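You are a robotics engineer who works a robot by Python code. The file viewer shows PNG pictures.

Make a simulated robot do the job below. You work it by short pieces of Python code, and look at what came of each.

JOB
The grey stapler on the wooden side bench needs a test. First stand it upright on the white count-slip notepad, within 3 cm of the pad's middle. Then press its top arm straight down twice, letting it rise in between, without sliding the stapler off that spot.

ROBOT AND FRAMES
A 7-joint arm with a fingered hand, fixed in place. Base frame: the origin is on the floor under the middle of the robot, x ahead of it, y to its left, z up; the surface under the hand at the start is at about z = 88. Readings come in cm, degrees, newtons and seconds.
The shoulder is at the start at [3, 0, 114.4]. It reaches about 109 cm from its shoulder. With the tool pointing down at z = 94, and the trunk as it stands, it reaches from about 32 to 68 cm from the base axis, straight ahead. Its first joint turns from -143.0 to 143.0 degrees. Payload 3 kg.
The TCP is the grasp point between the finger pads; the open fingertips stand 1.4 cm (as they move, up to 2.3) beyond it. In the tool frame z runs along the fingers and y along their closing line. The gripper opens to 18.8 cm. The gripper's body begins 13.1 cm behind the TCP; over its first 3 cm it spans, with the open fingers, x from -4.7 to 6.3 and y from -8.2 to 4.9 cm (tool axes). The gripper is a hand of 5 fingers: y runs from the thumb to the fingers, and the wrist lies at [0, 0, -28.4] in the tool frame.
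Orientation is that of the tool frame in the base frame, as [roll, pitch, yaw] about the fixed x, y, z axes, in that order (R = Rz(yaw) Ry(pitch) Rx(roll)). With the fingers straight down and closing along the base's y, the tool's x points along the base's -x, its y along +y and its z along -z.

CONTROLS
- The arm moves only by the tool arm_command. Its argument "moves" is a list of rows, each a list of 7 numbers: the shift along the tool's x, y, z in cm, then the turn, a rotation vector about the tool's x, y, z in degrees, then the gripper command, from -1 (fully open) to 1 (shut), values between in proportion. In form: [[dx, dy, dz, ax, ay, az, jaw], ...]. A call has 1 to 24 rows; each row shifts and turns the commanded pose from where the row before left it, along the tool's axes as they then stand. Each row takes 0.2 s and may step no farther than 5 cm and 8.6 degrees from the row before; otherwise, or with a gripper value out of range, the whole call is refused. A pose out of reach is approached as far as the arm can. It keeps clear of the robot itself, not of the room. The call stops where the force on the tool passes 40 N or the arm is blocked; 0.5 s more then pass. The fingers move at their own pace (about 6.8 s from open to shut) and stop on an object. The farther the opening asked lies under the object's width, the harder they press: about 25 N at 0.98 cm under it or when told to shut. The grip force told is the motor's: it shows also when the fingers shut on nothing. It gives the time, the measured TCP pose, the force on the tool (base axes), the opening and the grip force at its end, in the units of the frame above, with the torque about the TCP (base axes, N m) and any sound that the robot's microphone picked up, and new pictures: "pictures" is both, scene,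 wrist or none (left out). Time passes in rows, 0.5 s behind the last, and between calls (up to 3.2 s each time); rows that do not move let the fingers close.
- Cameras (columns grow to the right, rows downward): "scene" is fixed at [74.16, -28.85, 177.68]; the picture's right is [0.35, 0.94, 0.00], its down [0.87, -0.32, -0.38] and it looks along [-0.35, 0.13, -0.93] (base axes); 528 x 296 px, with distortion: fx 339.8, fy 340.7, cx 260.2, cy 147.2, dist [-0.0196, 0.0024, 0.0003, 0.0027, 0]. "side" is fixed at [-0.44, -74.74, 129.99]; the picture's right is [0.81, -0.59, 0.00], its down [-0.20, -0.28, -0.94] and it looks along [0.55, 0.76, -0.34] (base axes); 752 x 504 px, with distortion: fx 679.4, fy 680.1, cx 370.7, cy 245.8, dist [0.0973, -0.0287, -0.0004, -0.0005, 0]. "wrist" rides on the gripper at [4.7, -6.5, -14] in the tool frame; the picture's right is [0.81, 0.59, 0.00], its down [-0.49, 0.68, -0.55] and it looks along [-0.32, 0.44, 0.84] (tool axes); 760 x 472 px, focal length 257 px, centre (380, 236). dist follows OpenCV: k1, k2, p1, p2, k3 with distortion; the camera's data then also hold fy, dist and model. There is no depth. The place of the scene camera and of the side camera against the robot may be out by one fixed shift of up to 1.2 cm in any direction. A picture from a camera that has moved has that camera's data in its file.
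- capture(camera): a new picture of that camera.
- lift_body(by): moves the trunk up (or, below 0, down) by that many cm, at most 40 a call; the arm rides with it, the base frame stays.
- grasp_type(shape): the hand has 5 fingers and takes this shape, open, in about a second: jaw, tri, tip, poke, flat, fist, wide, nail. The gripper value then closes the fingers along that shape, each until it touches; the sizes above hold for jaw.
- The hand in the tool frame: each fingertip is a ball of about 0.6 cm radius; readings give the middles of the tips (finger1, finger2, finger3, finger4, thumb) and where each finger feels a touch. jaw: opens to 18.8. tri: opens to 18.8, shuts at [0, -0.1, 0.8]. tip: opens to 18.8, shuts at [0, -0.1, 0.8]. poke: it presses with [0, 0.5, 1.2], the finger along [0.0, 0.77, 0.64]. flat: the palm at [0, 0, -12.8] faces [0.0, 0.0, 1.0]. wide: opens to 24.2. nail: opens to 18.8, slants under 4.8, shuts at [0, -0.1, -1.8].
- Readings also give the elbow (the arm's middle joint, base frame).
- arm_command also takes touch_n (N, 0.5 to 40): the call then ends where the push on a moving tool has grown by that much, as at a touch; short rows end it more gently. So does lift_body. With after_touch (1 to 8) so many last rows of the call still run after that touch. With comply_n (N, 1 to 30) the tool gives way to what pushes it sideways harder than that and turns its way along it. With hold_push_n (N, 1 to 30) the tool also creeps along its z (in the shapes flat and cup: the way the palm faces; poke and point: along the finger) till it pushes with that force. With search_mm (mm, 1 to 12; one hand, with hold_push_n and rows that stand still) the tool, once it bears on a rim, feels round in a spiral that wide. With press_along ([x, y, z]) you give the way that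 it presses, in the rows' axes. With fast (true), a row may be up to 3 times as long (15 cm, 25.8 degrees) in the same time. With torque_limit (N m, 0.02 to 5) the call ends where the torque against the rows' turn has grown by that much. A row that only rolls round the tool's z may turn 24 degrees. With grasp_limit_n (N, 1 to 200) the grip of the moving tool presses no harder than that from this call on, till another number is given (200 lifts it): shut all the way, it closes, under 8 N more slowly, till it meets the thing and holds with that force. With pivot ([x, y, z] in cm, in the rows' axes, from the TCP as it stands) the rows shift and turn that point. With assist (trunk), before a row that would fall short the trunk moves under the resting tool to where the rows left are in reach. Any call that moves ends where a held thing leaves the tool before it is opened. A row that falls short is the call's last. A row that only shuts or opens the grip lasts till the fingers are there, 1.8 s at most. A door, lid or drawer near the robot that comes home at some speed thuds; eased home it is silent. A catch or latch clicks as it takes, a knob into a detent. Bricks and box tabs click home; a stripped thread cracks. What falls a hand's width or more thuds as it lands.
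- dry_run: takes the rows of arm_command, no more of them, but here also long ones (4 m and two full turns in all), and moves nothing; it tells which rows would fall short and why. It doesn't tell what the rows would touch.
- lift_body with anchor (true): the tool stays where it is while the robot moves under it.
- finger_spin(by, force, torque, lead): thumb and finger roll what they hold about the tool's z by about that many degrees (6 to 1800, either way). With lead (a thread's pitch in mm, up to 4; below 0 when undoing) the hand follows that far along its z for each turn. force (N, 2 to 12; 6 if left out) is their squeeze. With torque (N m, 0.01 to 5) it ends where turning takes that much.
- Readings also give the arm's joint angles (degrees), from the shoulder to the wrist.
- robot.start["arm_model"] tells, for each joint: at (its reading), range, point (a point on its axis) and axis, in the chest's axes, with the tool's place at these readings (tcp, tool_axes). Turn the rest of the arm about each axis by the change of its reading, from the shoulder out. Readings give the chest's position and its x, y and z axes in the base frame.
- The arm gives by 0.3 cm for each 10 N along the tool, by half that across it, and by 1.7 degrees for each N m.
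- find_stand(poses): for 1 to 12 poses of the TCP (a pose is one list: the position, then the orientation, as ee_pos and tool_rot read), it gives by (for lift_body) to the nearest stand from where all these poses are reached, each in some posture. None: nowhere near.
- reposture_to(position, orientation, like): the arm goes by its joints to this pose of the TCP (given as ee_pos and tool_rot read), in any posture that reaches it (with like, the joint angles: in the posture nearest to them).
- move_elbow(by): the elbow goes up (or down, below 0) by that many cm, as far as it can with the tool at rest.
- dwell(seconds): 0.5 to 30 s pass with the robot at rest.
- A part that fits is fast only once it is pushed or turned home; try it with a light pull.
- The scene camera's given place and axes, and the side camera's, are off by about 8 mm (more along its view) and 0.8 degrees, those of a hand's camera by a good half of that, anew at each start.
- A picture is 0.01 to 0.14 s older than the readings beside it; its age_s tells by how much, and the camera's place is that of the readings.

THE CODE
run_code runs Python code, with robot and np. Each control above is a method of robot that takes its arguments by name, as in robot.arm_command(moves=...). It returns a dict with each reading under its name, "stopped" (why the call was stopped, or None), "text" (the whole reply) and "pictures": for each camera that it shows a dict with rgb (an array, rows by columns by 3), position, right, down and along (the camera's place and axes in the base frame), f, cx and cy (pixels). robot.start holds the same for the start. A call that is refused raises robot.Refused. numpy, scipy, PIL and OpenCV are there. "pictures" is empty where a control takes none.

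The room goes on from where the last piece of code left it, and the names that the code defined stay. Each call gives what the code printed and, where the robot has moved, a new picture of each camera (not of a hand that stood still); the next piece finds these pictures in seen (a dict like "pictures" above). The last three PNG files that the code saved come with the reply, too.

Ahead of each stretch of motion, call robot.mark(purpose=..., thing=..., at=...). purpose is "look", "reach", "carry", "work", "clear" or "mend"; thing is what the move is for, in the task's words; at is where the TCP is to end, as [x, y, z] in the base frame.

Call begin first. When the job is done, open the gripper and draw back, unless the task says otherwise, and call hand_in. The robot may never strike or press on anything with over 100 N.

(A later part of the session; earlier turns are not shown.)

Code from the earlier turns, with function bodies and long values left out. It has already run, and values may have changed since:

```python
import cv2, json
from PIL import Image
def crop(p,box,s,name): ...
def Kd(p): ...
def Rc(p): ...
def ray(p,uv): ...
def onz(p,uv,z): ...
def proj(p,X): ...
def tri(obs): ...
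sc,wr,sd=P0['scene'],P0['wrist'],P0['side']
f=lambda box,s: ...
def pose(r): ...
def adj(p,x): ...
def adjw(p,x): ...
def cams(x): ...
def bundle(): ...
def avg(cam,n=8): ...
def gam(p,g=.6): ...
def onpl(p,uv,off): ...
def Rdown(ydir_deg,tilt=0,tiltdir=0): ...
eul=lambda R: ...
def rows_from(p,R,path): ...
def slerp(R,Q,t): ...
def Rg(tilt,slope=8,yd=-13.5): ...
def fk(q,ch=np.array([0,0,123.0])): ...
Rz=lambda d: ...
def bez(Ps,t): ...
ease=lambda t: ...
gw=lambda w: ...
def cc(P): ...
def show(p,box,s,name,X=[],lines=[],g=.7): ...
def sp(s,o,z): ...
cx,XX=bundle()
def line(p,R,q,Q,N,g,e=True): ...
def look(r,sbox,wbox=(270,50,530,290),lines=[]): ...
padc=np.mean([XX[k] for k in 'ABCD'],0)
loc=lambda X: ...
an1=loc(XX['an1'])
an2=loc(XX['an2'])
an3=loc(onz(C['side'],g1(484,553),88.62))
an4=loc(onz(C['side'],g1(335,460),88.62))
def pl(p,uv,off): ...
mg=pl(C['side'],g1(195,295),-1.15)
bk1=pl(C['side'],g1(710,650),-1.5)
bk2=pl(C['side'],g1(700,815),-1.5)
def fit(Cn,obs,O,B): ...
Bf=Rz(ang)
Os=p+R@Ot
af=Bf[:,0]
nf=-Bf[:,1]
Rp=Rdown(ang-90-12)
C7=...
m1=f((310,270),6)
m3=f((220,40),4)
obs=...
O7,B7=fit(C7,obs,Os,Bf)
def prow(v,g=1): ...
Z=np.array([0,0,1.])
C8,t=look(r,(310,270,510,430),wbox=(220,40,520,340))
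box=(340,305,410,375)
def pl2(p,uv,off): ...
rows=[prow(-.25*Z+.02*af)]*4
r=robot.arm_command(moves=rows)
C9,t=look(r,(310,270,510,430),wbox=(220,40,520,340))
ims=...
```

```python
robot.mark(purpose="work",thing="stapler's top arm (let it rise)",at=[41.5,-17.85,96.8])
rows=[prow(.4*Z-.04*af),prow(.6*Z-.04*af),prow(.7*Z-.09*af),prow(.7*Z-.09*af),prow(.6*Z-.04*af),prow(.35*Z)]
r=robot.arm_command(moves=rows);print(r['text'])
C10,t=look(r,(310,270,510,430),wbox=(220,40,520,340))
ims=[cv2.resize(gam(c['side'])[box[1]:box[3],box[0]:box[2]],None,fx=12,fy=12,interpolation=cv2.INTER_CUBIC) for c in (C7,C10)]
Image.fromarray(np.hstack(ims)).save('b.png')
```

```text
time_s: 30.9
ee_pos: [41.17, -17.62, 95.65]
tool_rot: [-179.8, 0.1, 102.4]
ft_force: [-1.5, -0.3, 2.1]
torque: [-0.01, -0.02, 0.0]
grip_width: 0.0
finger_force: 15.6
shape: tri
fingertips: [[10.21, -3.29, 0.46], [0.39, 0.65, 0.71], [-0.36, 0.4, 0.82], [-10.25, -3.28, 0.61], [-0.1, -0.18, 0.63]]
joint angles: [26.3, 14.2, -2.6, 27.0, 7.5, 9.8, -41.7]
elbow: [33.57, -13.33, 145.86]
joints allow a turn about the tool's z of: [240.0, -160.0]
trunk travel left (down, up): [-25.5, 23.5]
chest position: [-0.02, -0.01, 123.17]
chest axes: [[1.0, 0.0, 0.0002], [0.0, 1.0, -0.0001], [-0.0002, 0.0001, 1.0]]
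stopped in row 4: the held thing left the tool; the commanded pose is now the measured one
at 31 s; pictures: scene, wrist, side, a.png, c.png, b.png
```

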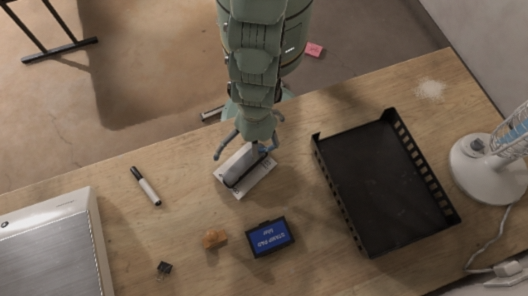

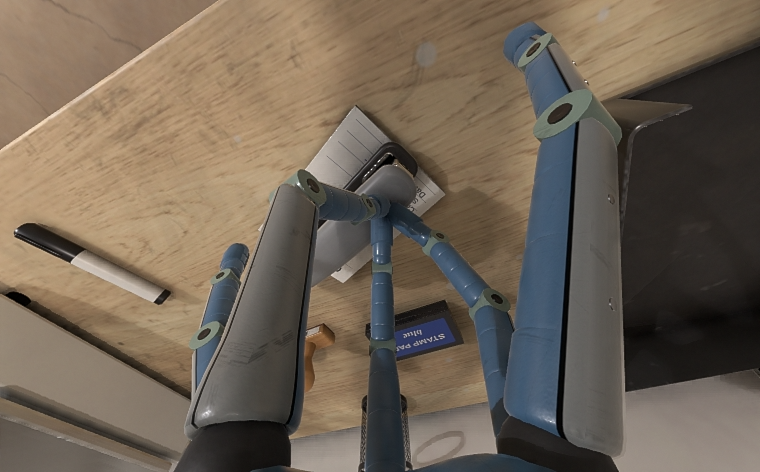

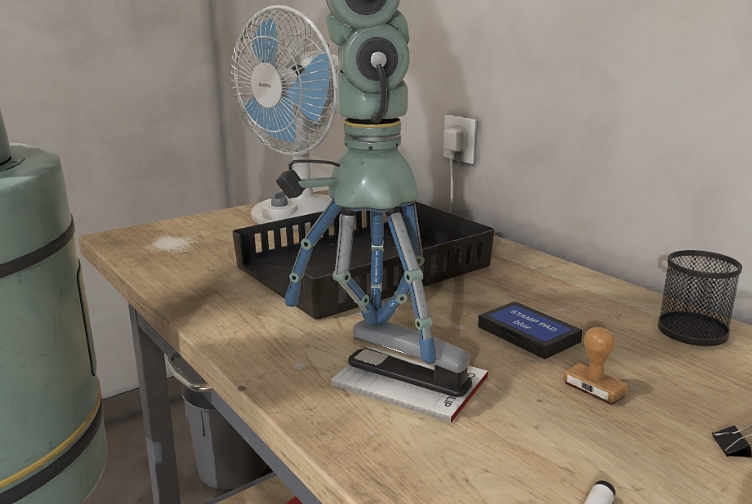

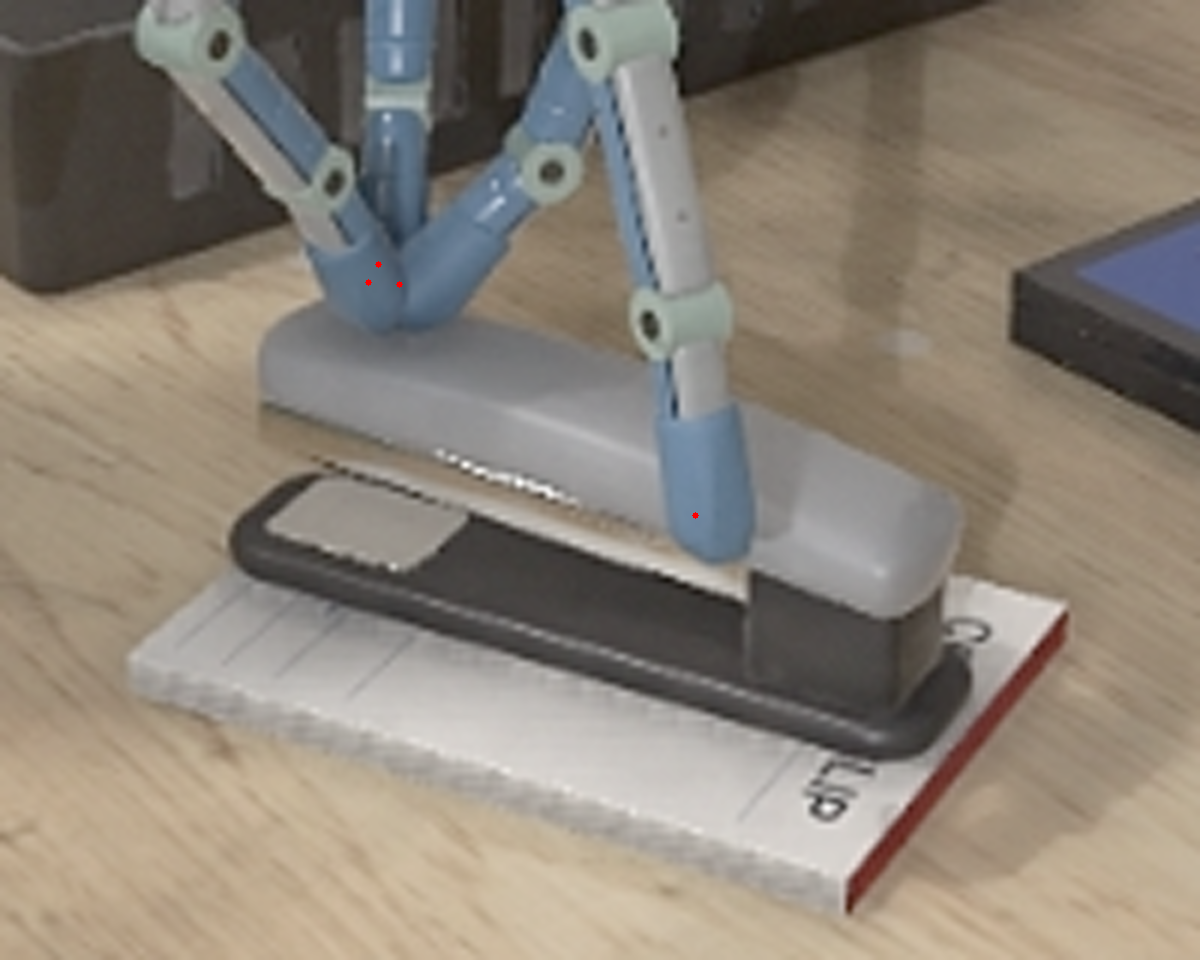

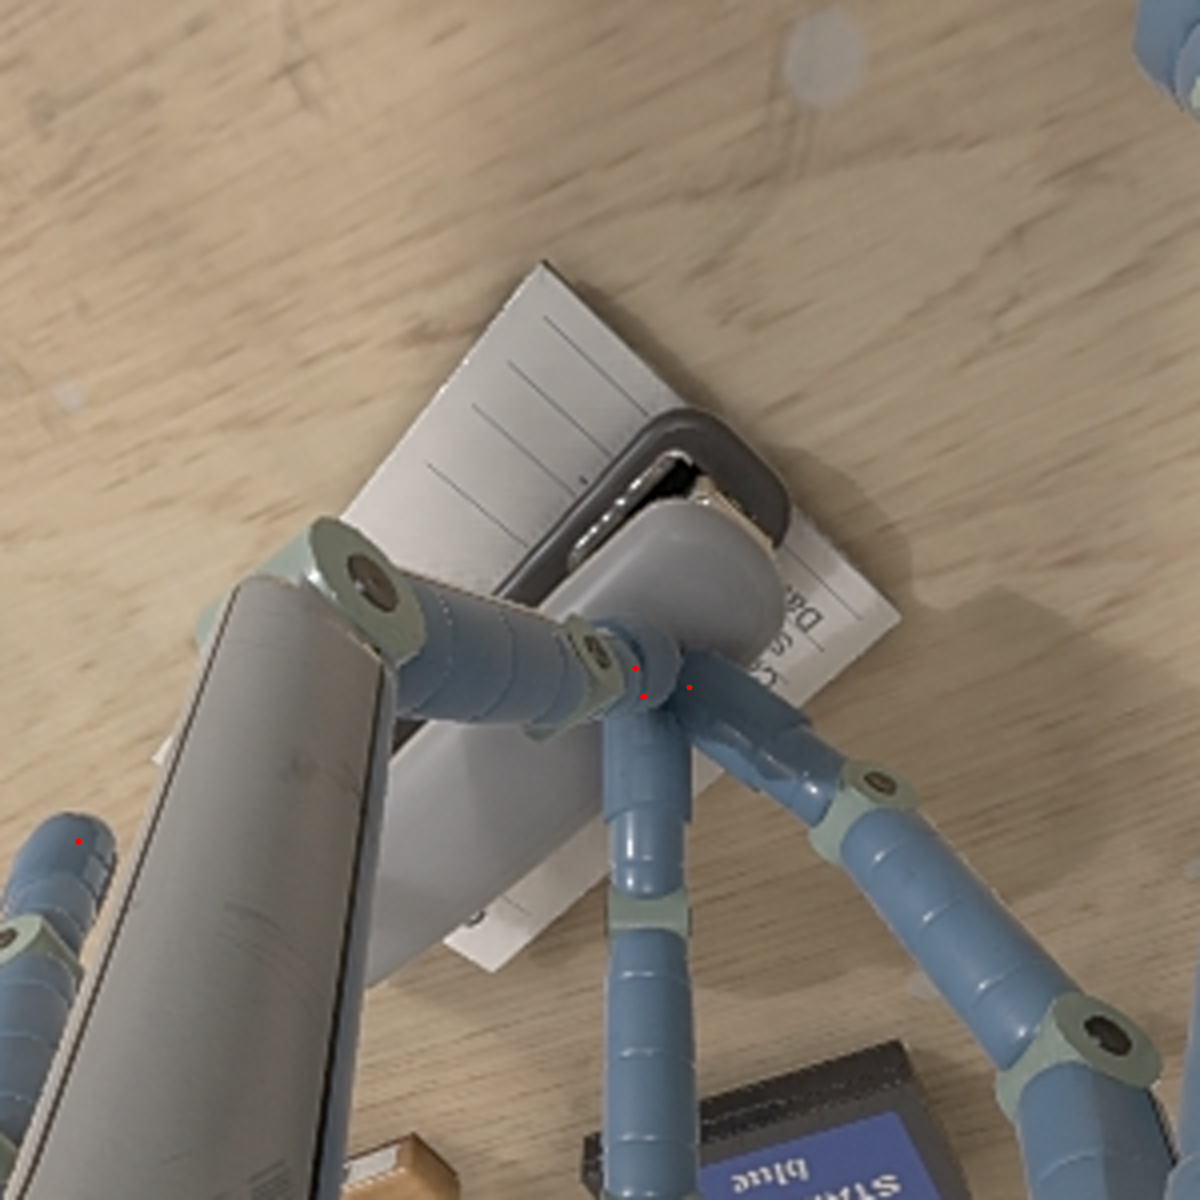

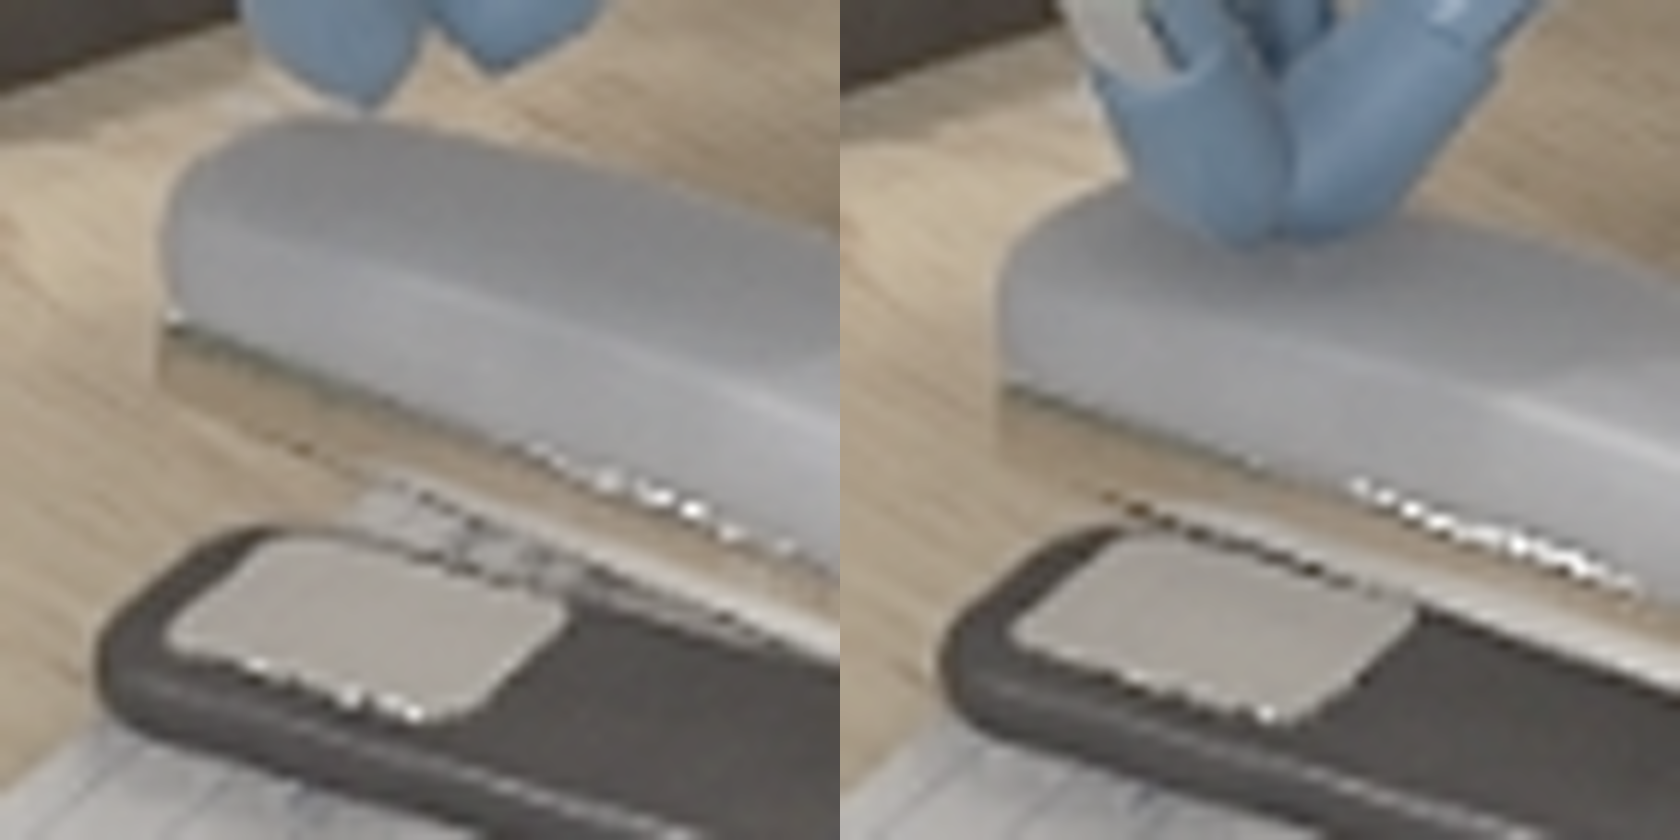

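```python
rows=[prow(.4*Z-.05*af),prow(.5*Z-.05*af+.05*nf),prow(.35*Z+.05*nf)]
r=robot.arm_command(moves=rows);print(r['text'])
C11,t=look(r,(310,270,510,430),wbox=(220,40,520,340))
ims=[cv2.resize(gam(c['side'])[box[1]:box[3],box[0]:box[2]],None,fx=12,fy=12,interpolation=cv2.INTER_CUBIC) for c in (C7,C11)]
Image.fromarray(np.hstack(ims)).save('b.png')
```

```text
time_s: 31.9
ee_pos: [41.48, -17.72, 96.82]
tool_rot: [-179.9, 0.1, 102.4]
ft_force: [0.3, -0.4, -0.5]
torque: [-0.02, 0.03, 0.04]
grip_width: 0.0
finger_force: 2.8
shape: tri
fingertips: [[11.98, -3.86, -0.26], [0.51, 0.68, 0.8], [-0.33, 0.42, 0.8], [-11.92, -3.87, -0.33], [-0.01, -0.37, 0.66]]
joint angles: [26.4, 13.7, -2.6, 26.9, 7.4, 10.5, -41.6]
elbow: [33.2, -13.27, 146.7]
joints allow a turn about the tool's z of: [240.0, -160.0]
trunk travel left (down, up): [-25.5, 23.5]
chest position: [-0.0, -0.02, 123.18]
chest axes: [[1.0, 0.0, 0.0], [0.0, 1.0, 0.0], [0.0, 0.0, 1.0]]
at 32 s; pictures: scene, wrist, side, a.png, c.png, b.png
```

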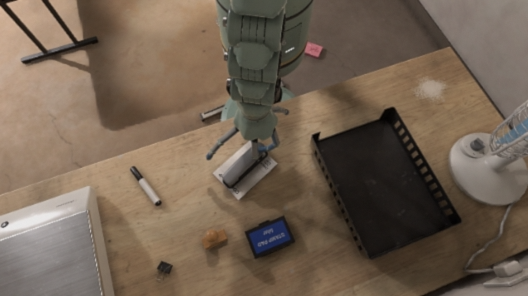

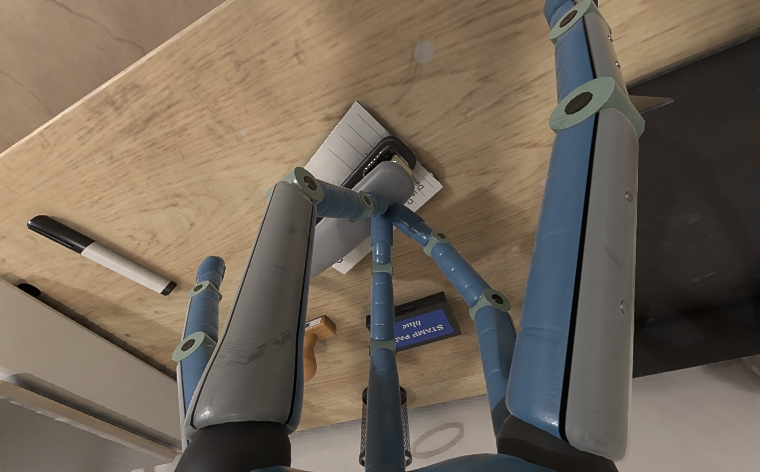

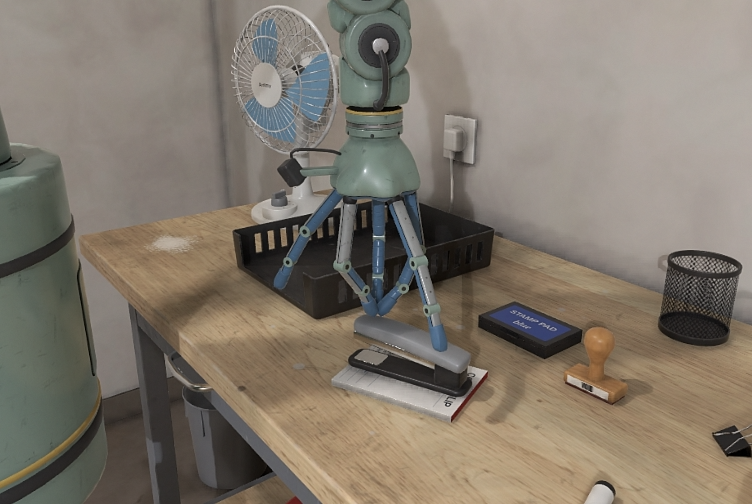

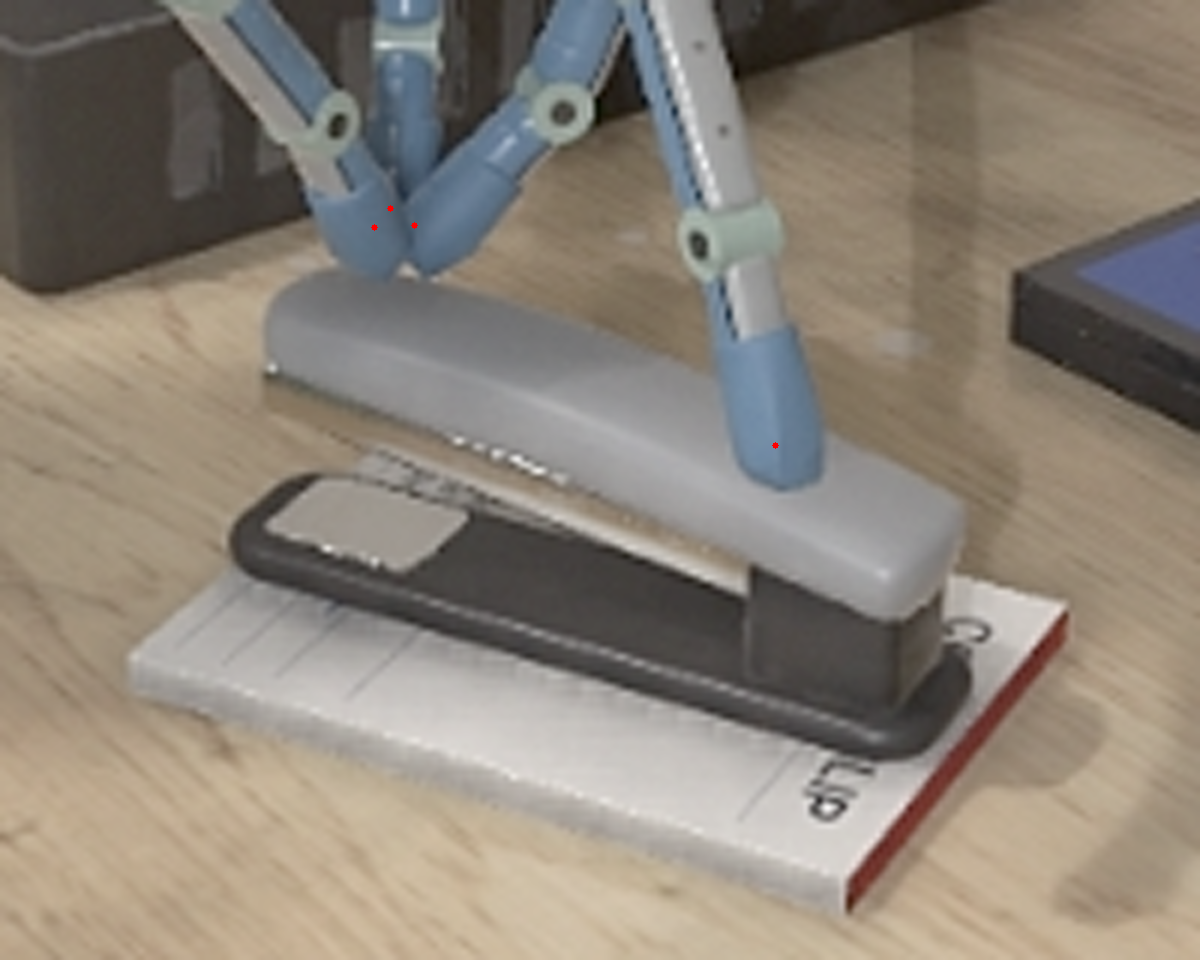

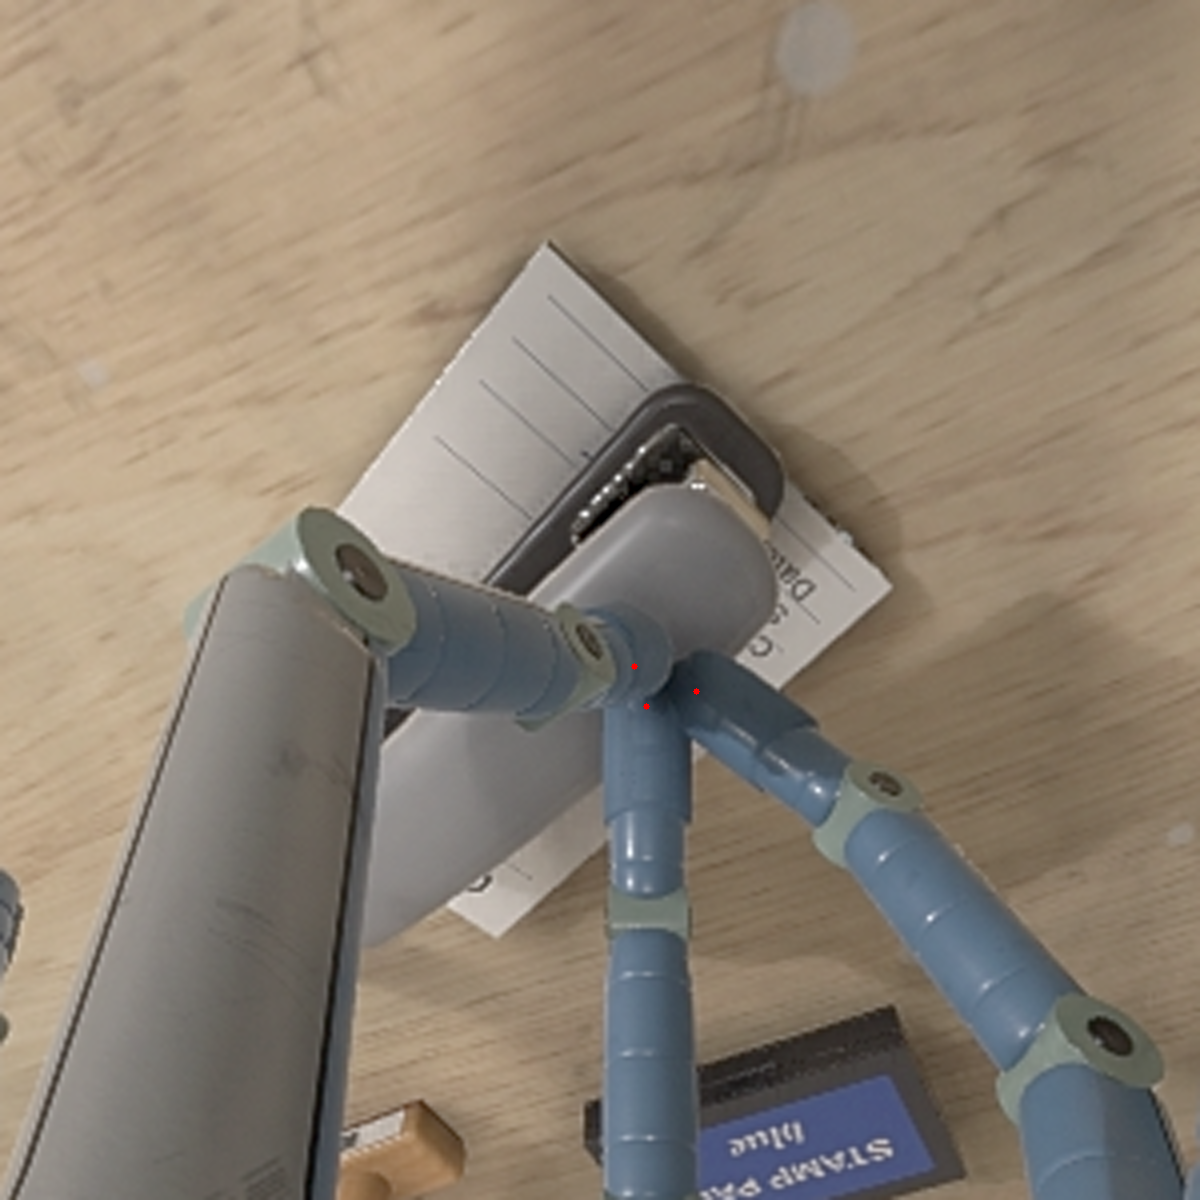

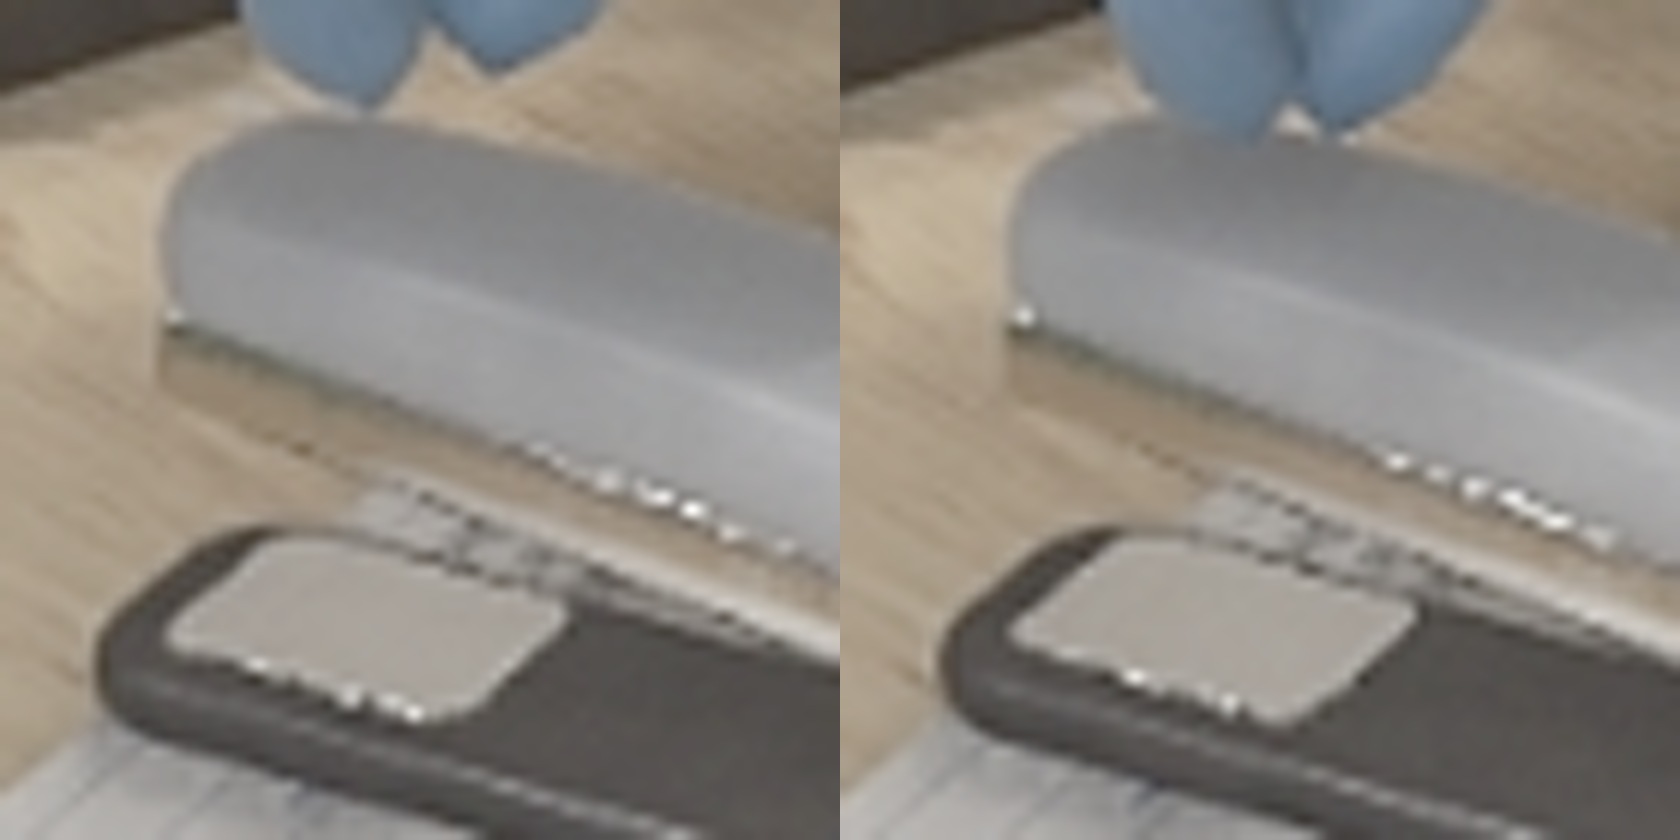

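```python
robot.mark(purpose="work",thing="stapler's top arm (second press)",at=[41.4,-17.55,94.4])
steps=(.3,.45,.45,.4,.35,.3,.25,.25,.25,.2)
rows=[prow(-s*Z+(.1*s*af if 1<=i<=6 else 0)) for i,s in enumerate(steps)]
r=robot.arm_command(moves=rows);print(r['text'])
C12,t=look(r,(310,270,510,430),wbox=(220,40,520,340))
ims=[cv2.resize(gam(c['side'])[box[1]:box[3],box[0]:box[2]],None,fx=12,fy=12,interpolation=cv2.INTER_CUBIC) for c in (C9,C12)]
Image.fromarray(np.hstack(ims)).save('b.png')
```

```text
time_s: 34.5
ee_pos: [41.39, -17.45, 94.36]
tool_rot: [179.8, 0.3, 102.3]
ft_force: [-0.6, 3.5, 21.0]
torque: [0.0, -0.01, 0.0]
grip_width: 0.2
finger_force: 0.1
shape: tri
fingertips: [[11.43, -3.69, 0.03], [0.39, 0.56, 0.74], [-0.15, 0.35, 0.64], [-11.38, -3.66, -0.04], [0.01, -0.34, 0.55]]
joint angles: [26.0, 14.8, -2.4, 27.1, 7.3, 9.0, -41.5]
elbow: [34.06, -13.69, 144.96]
joints allow a turn about the tool's z of: [240.0, -160.0]
trunk travel left (down, up): [-25.5, 23.5]
chest position: [-0.05, 0.13, 123.25]
chest axes: [[1.0, 0.0, 0.0007], [0.0, 1.0, -0.0005], [-0.0007, 0.0005, 1.0]]
heard: thud
at 34 s; pictures: scene, wrist, side, a.png, c.png, b.png
```

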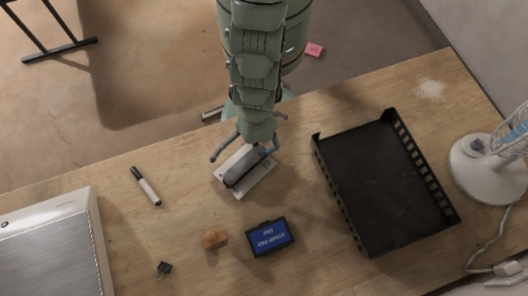

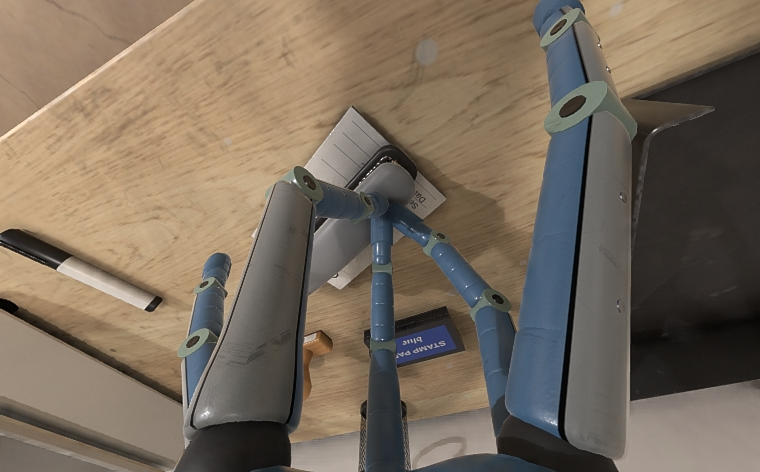

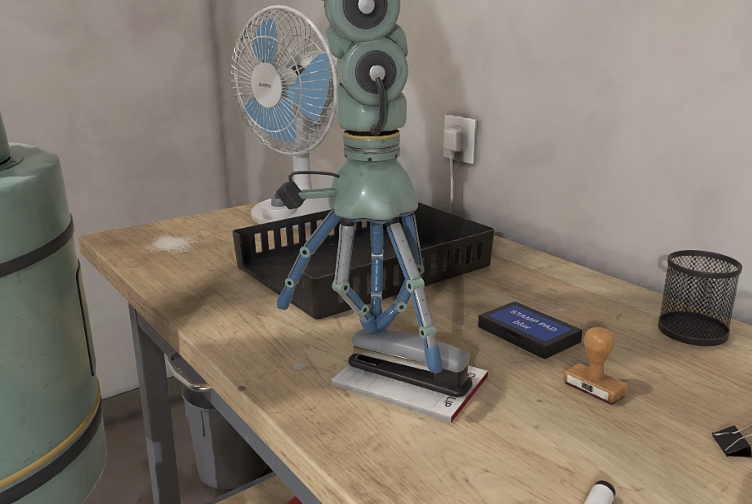

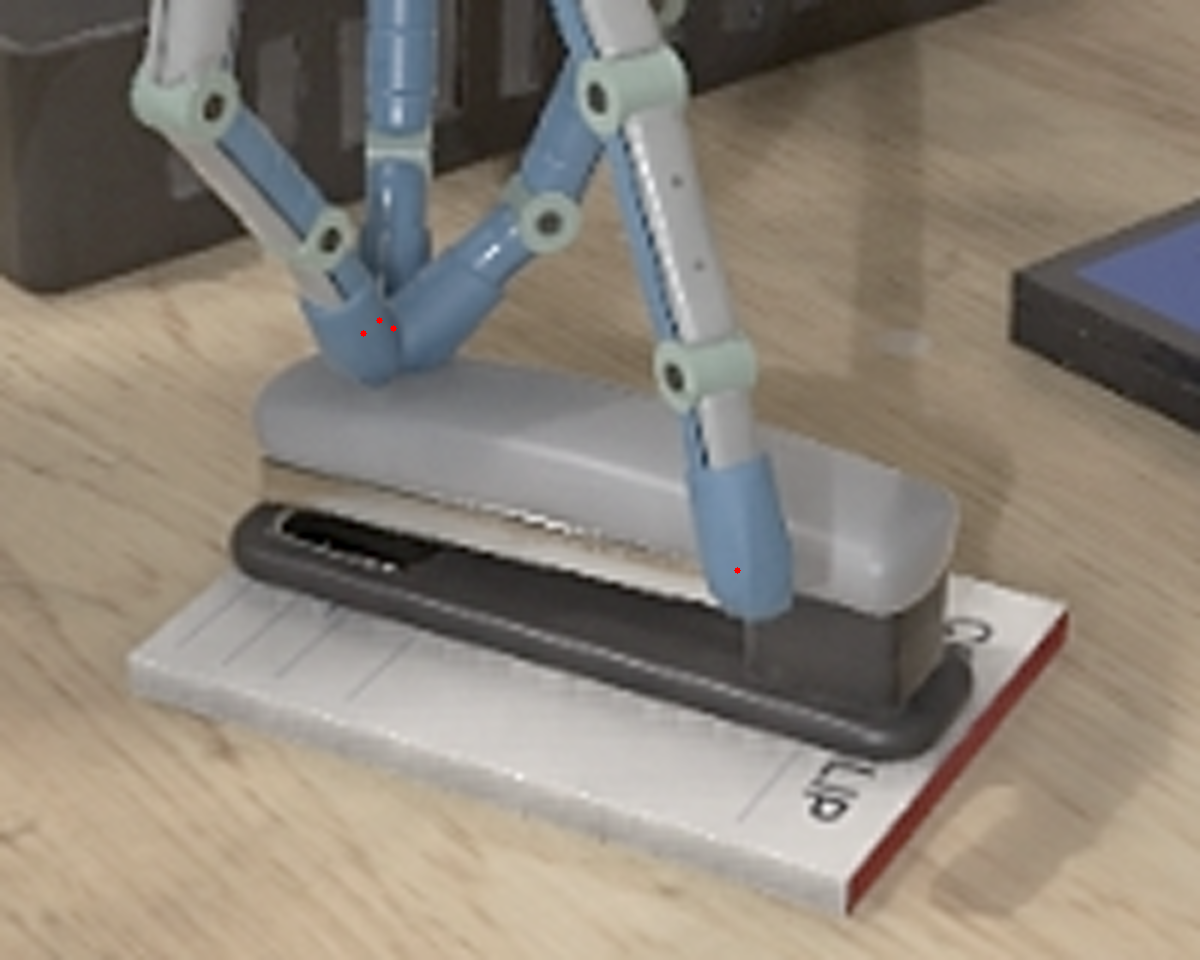

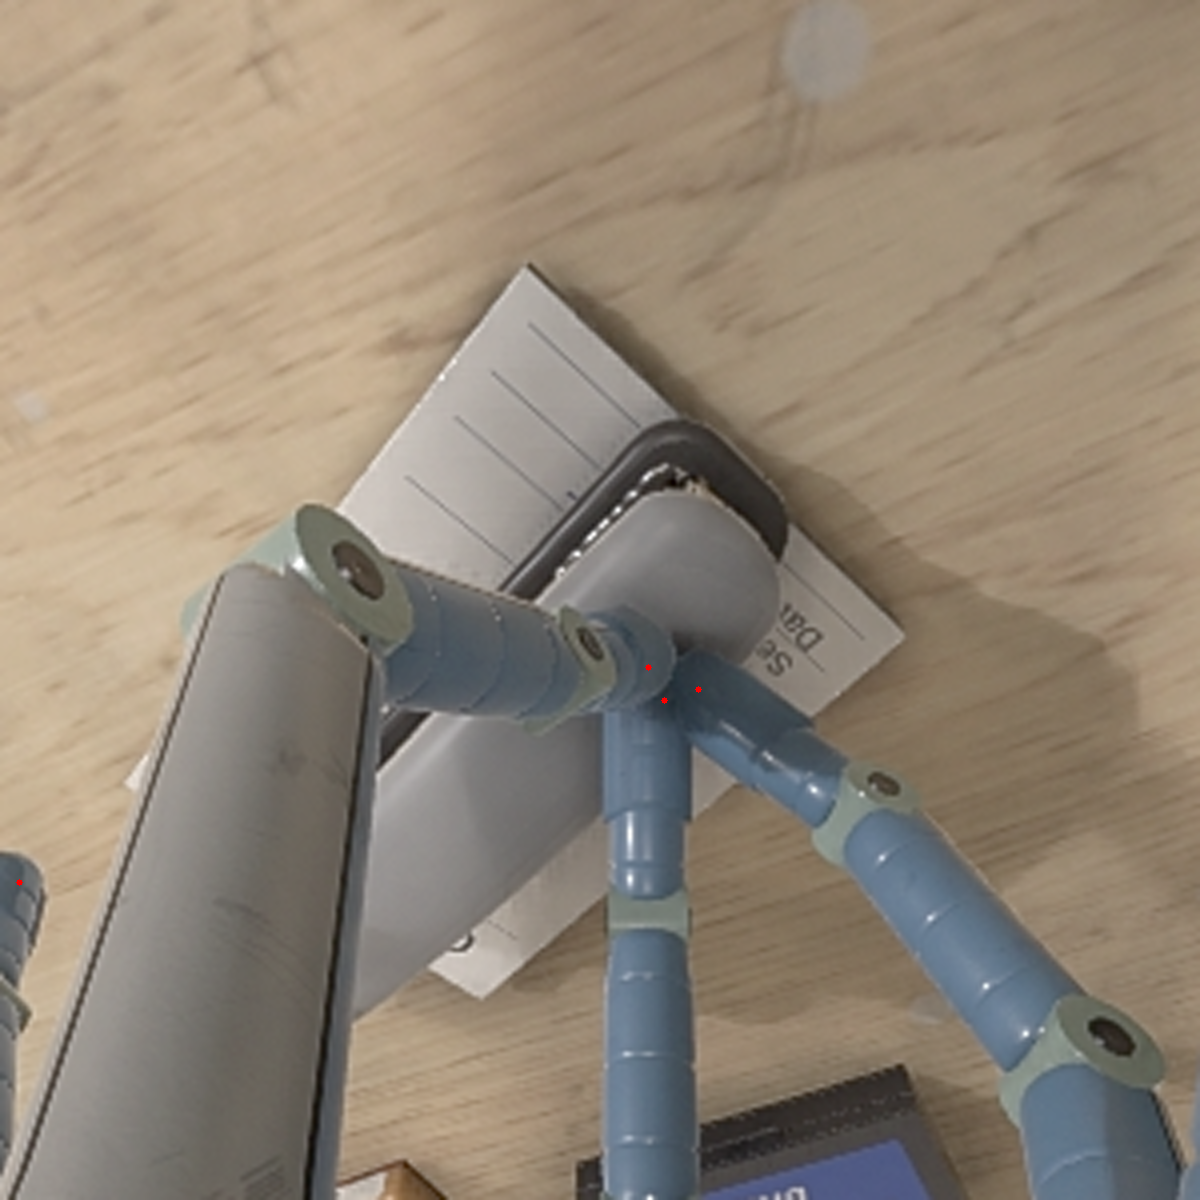

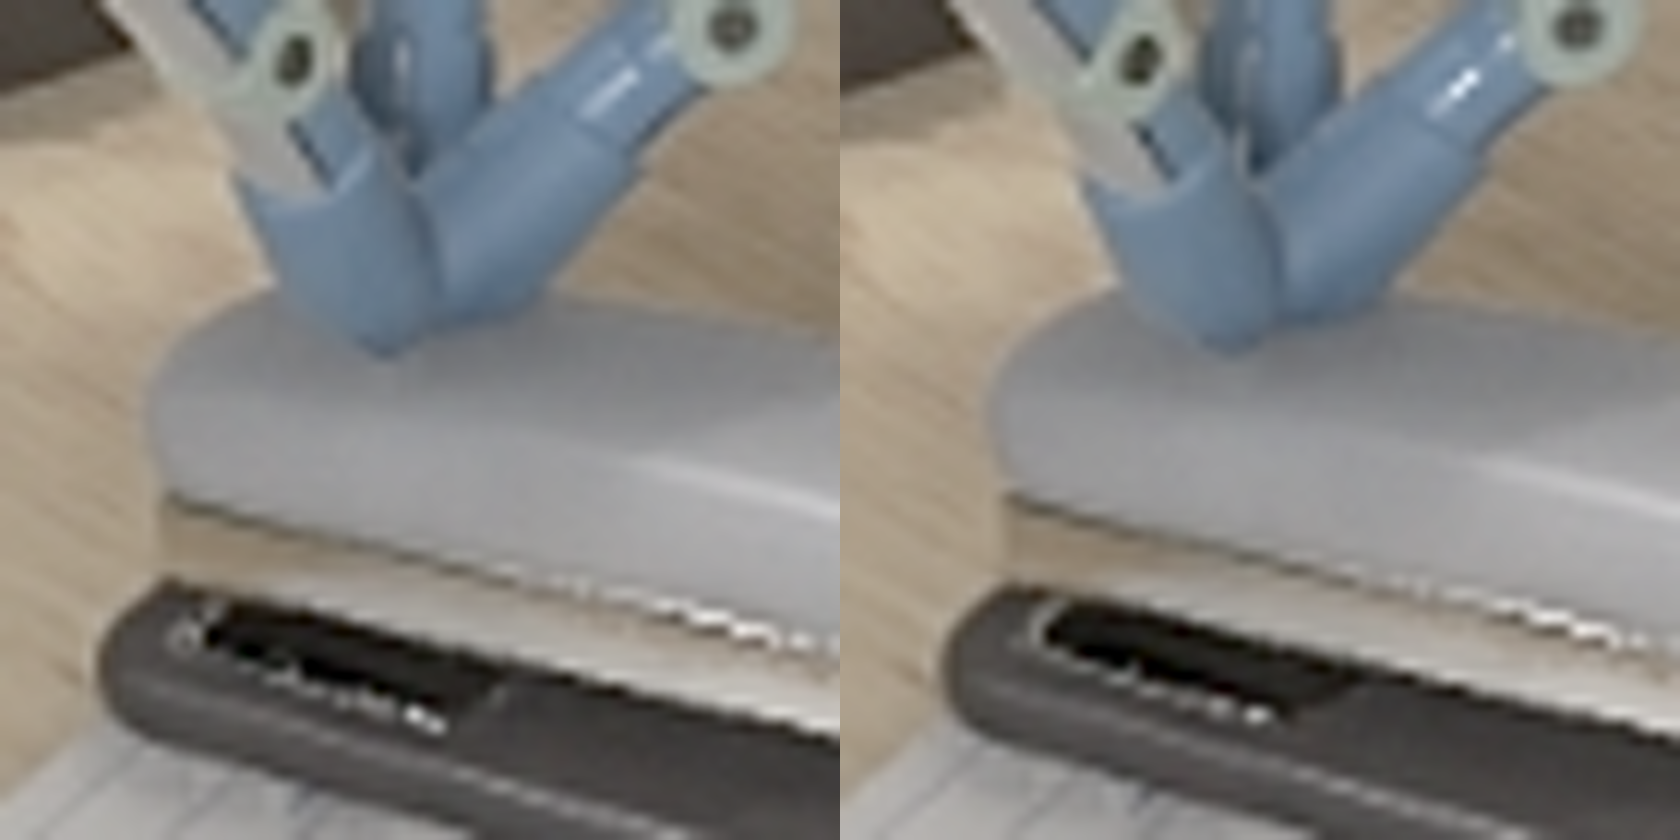

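```python
robot.mark(purpose="clear",thing="grey stapler",at=[41.5,-17.7,111.5])
rows=[prow(.4*Z),prow(.6*Z-.04*af),prow(.7*Z-.07*af),prow(.7*Z-.07*af),prow(.8*Z-.04*af),prow(.9*Z)]
rows+=[prow(s*Z,-1) for s in (1.1,1.3,1.4,1.5,1.5,1.5,1.4,1.3,1.1,.8,.5,.3)]+[[0,0,0,0,0,0,-1]]*2
d=robot.dry_run(moves=rows);print(d['text'])
r=robot.arm_command(moves=rows);print(r['text'])
C13,t=look(r,(310,270,510,430),wbox=(220,40,520,340))
Image.fromarray(np.vstack([np.hstack([sd['rgb'],C13['side']['rgb']]),np.hstack([cv2.resize(sc['rgb'],(752,422)),cv2.resize(C13['scene']['rgb'],(752,422))])])).save('b.png')
```

```text
every row is in reach
fingertips at the last pose, as now bent (base frame): [[35.4, -7.4, 111.4], [41.9, -17.2, 110.7], [41.8, -17.9, 110.8], [40.2, -29.6, 111.4], [41.1, -17.8, 110.8]]
time_s: 38.6
ee_pos: [41.45, -17.74, 111.42]
tool_rot: [179.9, 0.1, 102.3]
ft_force: [-0.1, 0.3, -0.6]
mean force: [0.5, 0.48, 0.44]
torque: [0.0, -0.01, 0.0]
grip_width: 18.77
finger_force: 0.0
shape: tri
fingertips: [[13.71, -4.4, -1.69], [5.88, 8.03, 0.87], [-5.93, 8.15, 0.67], [-13.68, -4.36, -1.66], [-0.05, -10.01, 0.82]]
joint angles: [27.0, 8.3, -2.6, 24.2, 5.5, 19.4, -40.0]
elbow: [27.57, -10.43, 156.29]
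joints allow a turn about the tool's z of: [230.0, -160.0]
trunk travel left (down, up): [-25.5, 23.5]
chest position: [0.03, -0.09, 123.22]
chest axes: [[1.0, 0.0, 0.0], [0.0, 1.0, 0.0], [0.0, 0.0, 1.0]]
at 39 s; pictures: scene, wrist, side, a.png, c.png, b.png
```

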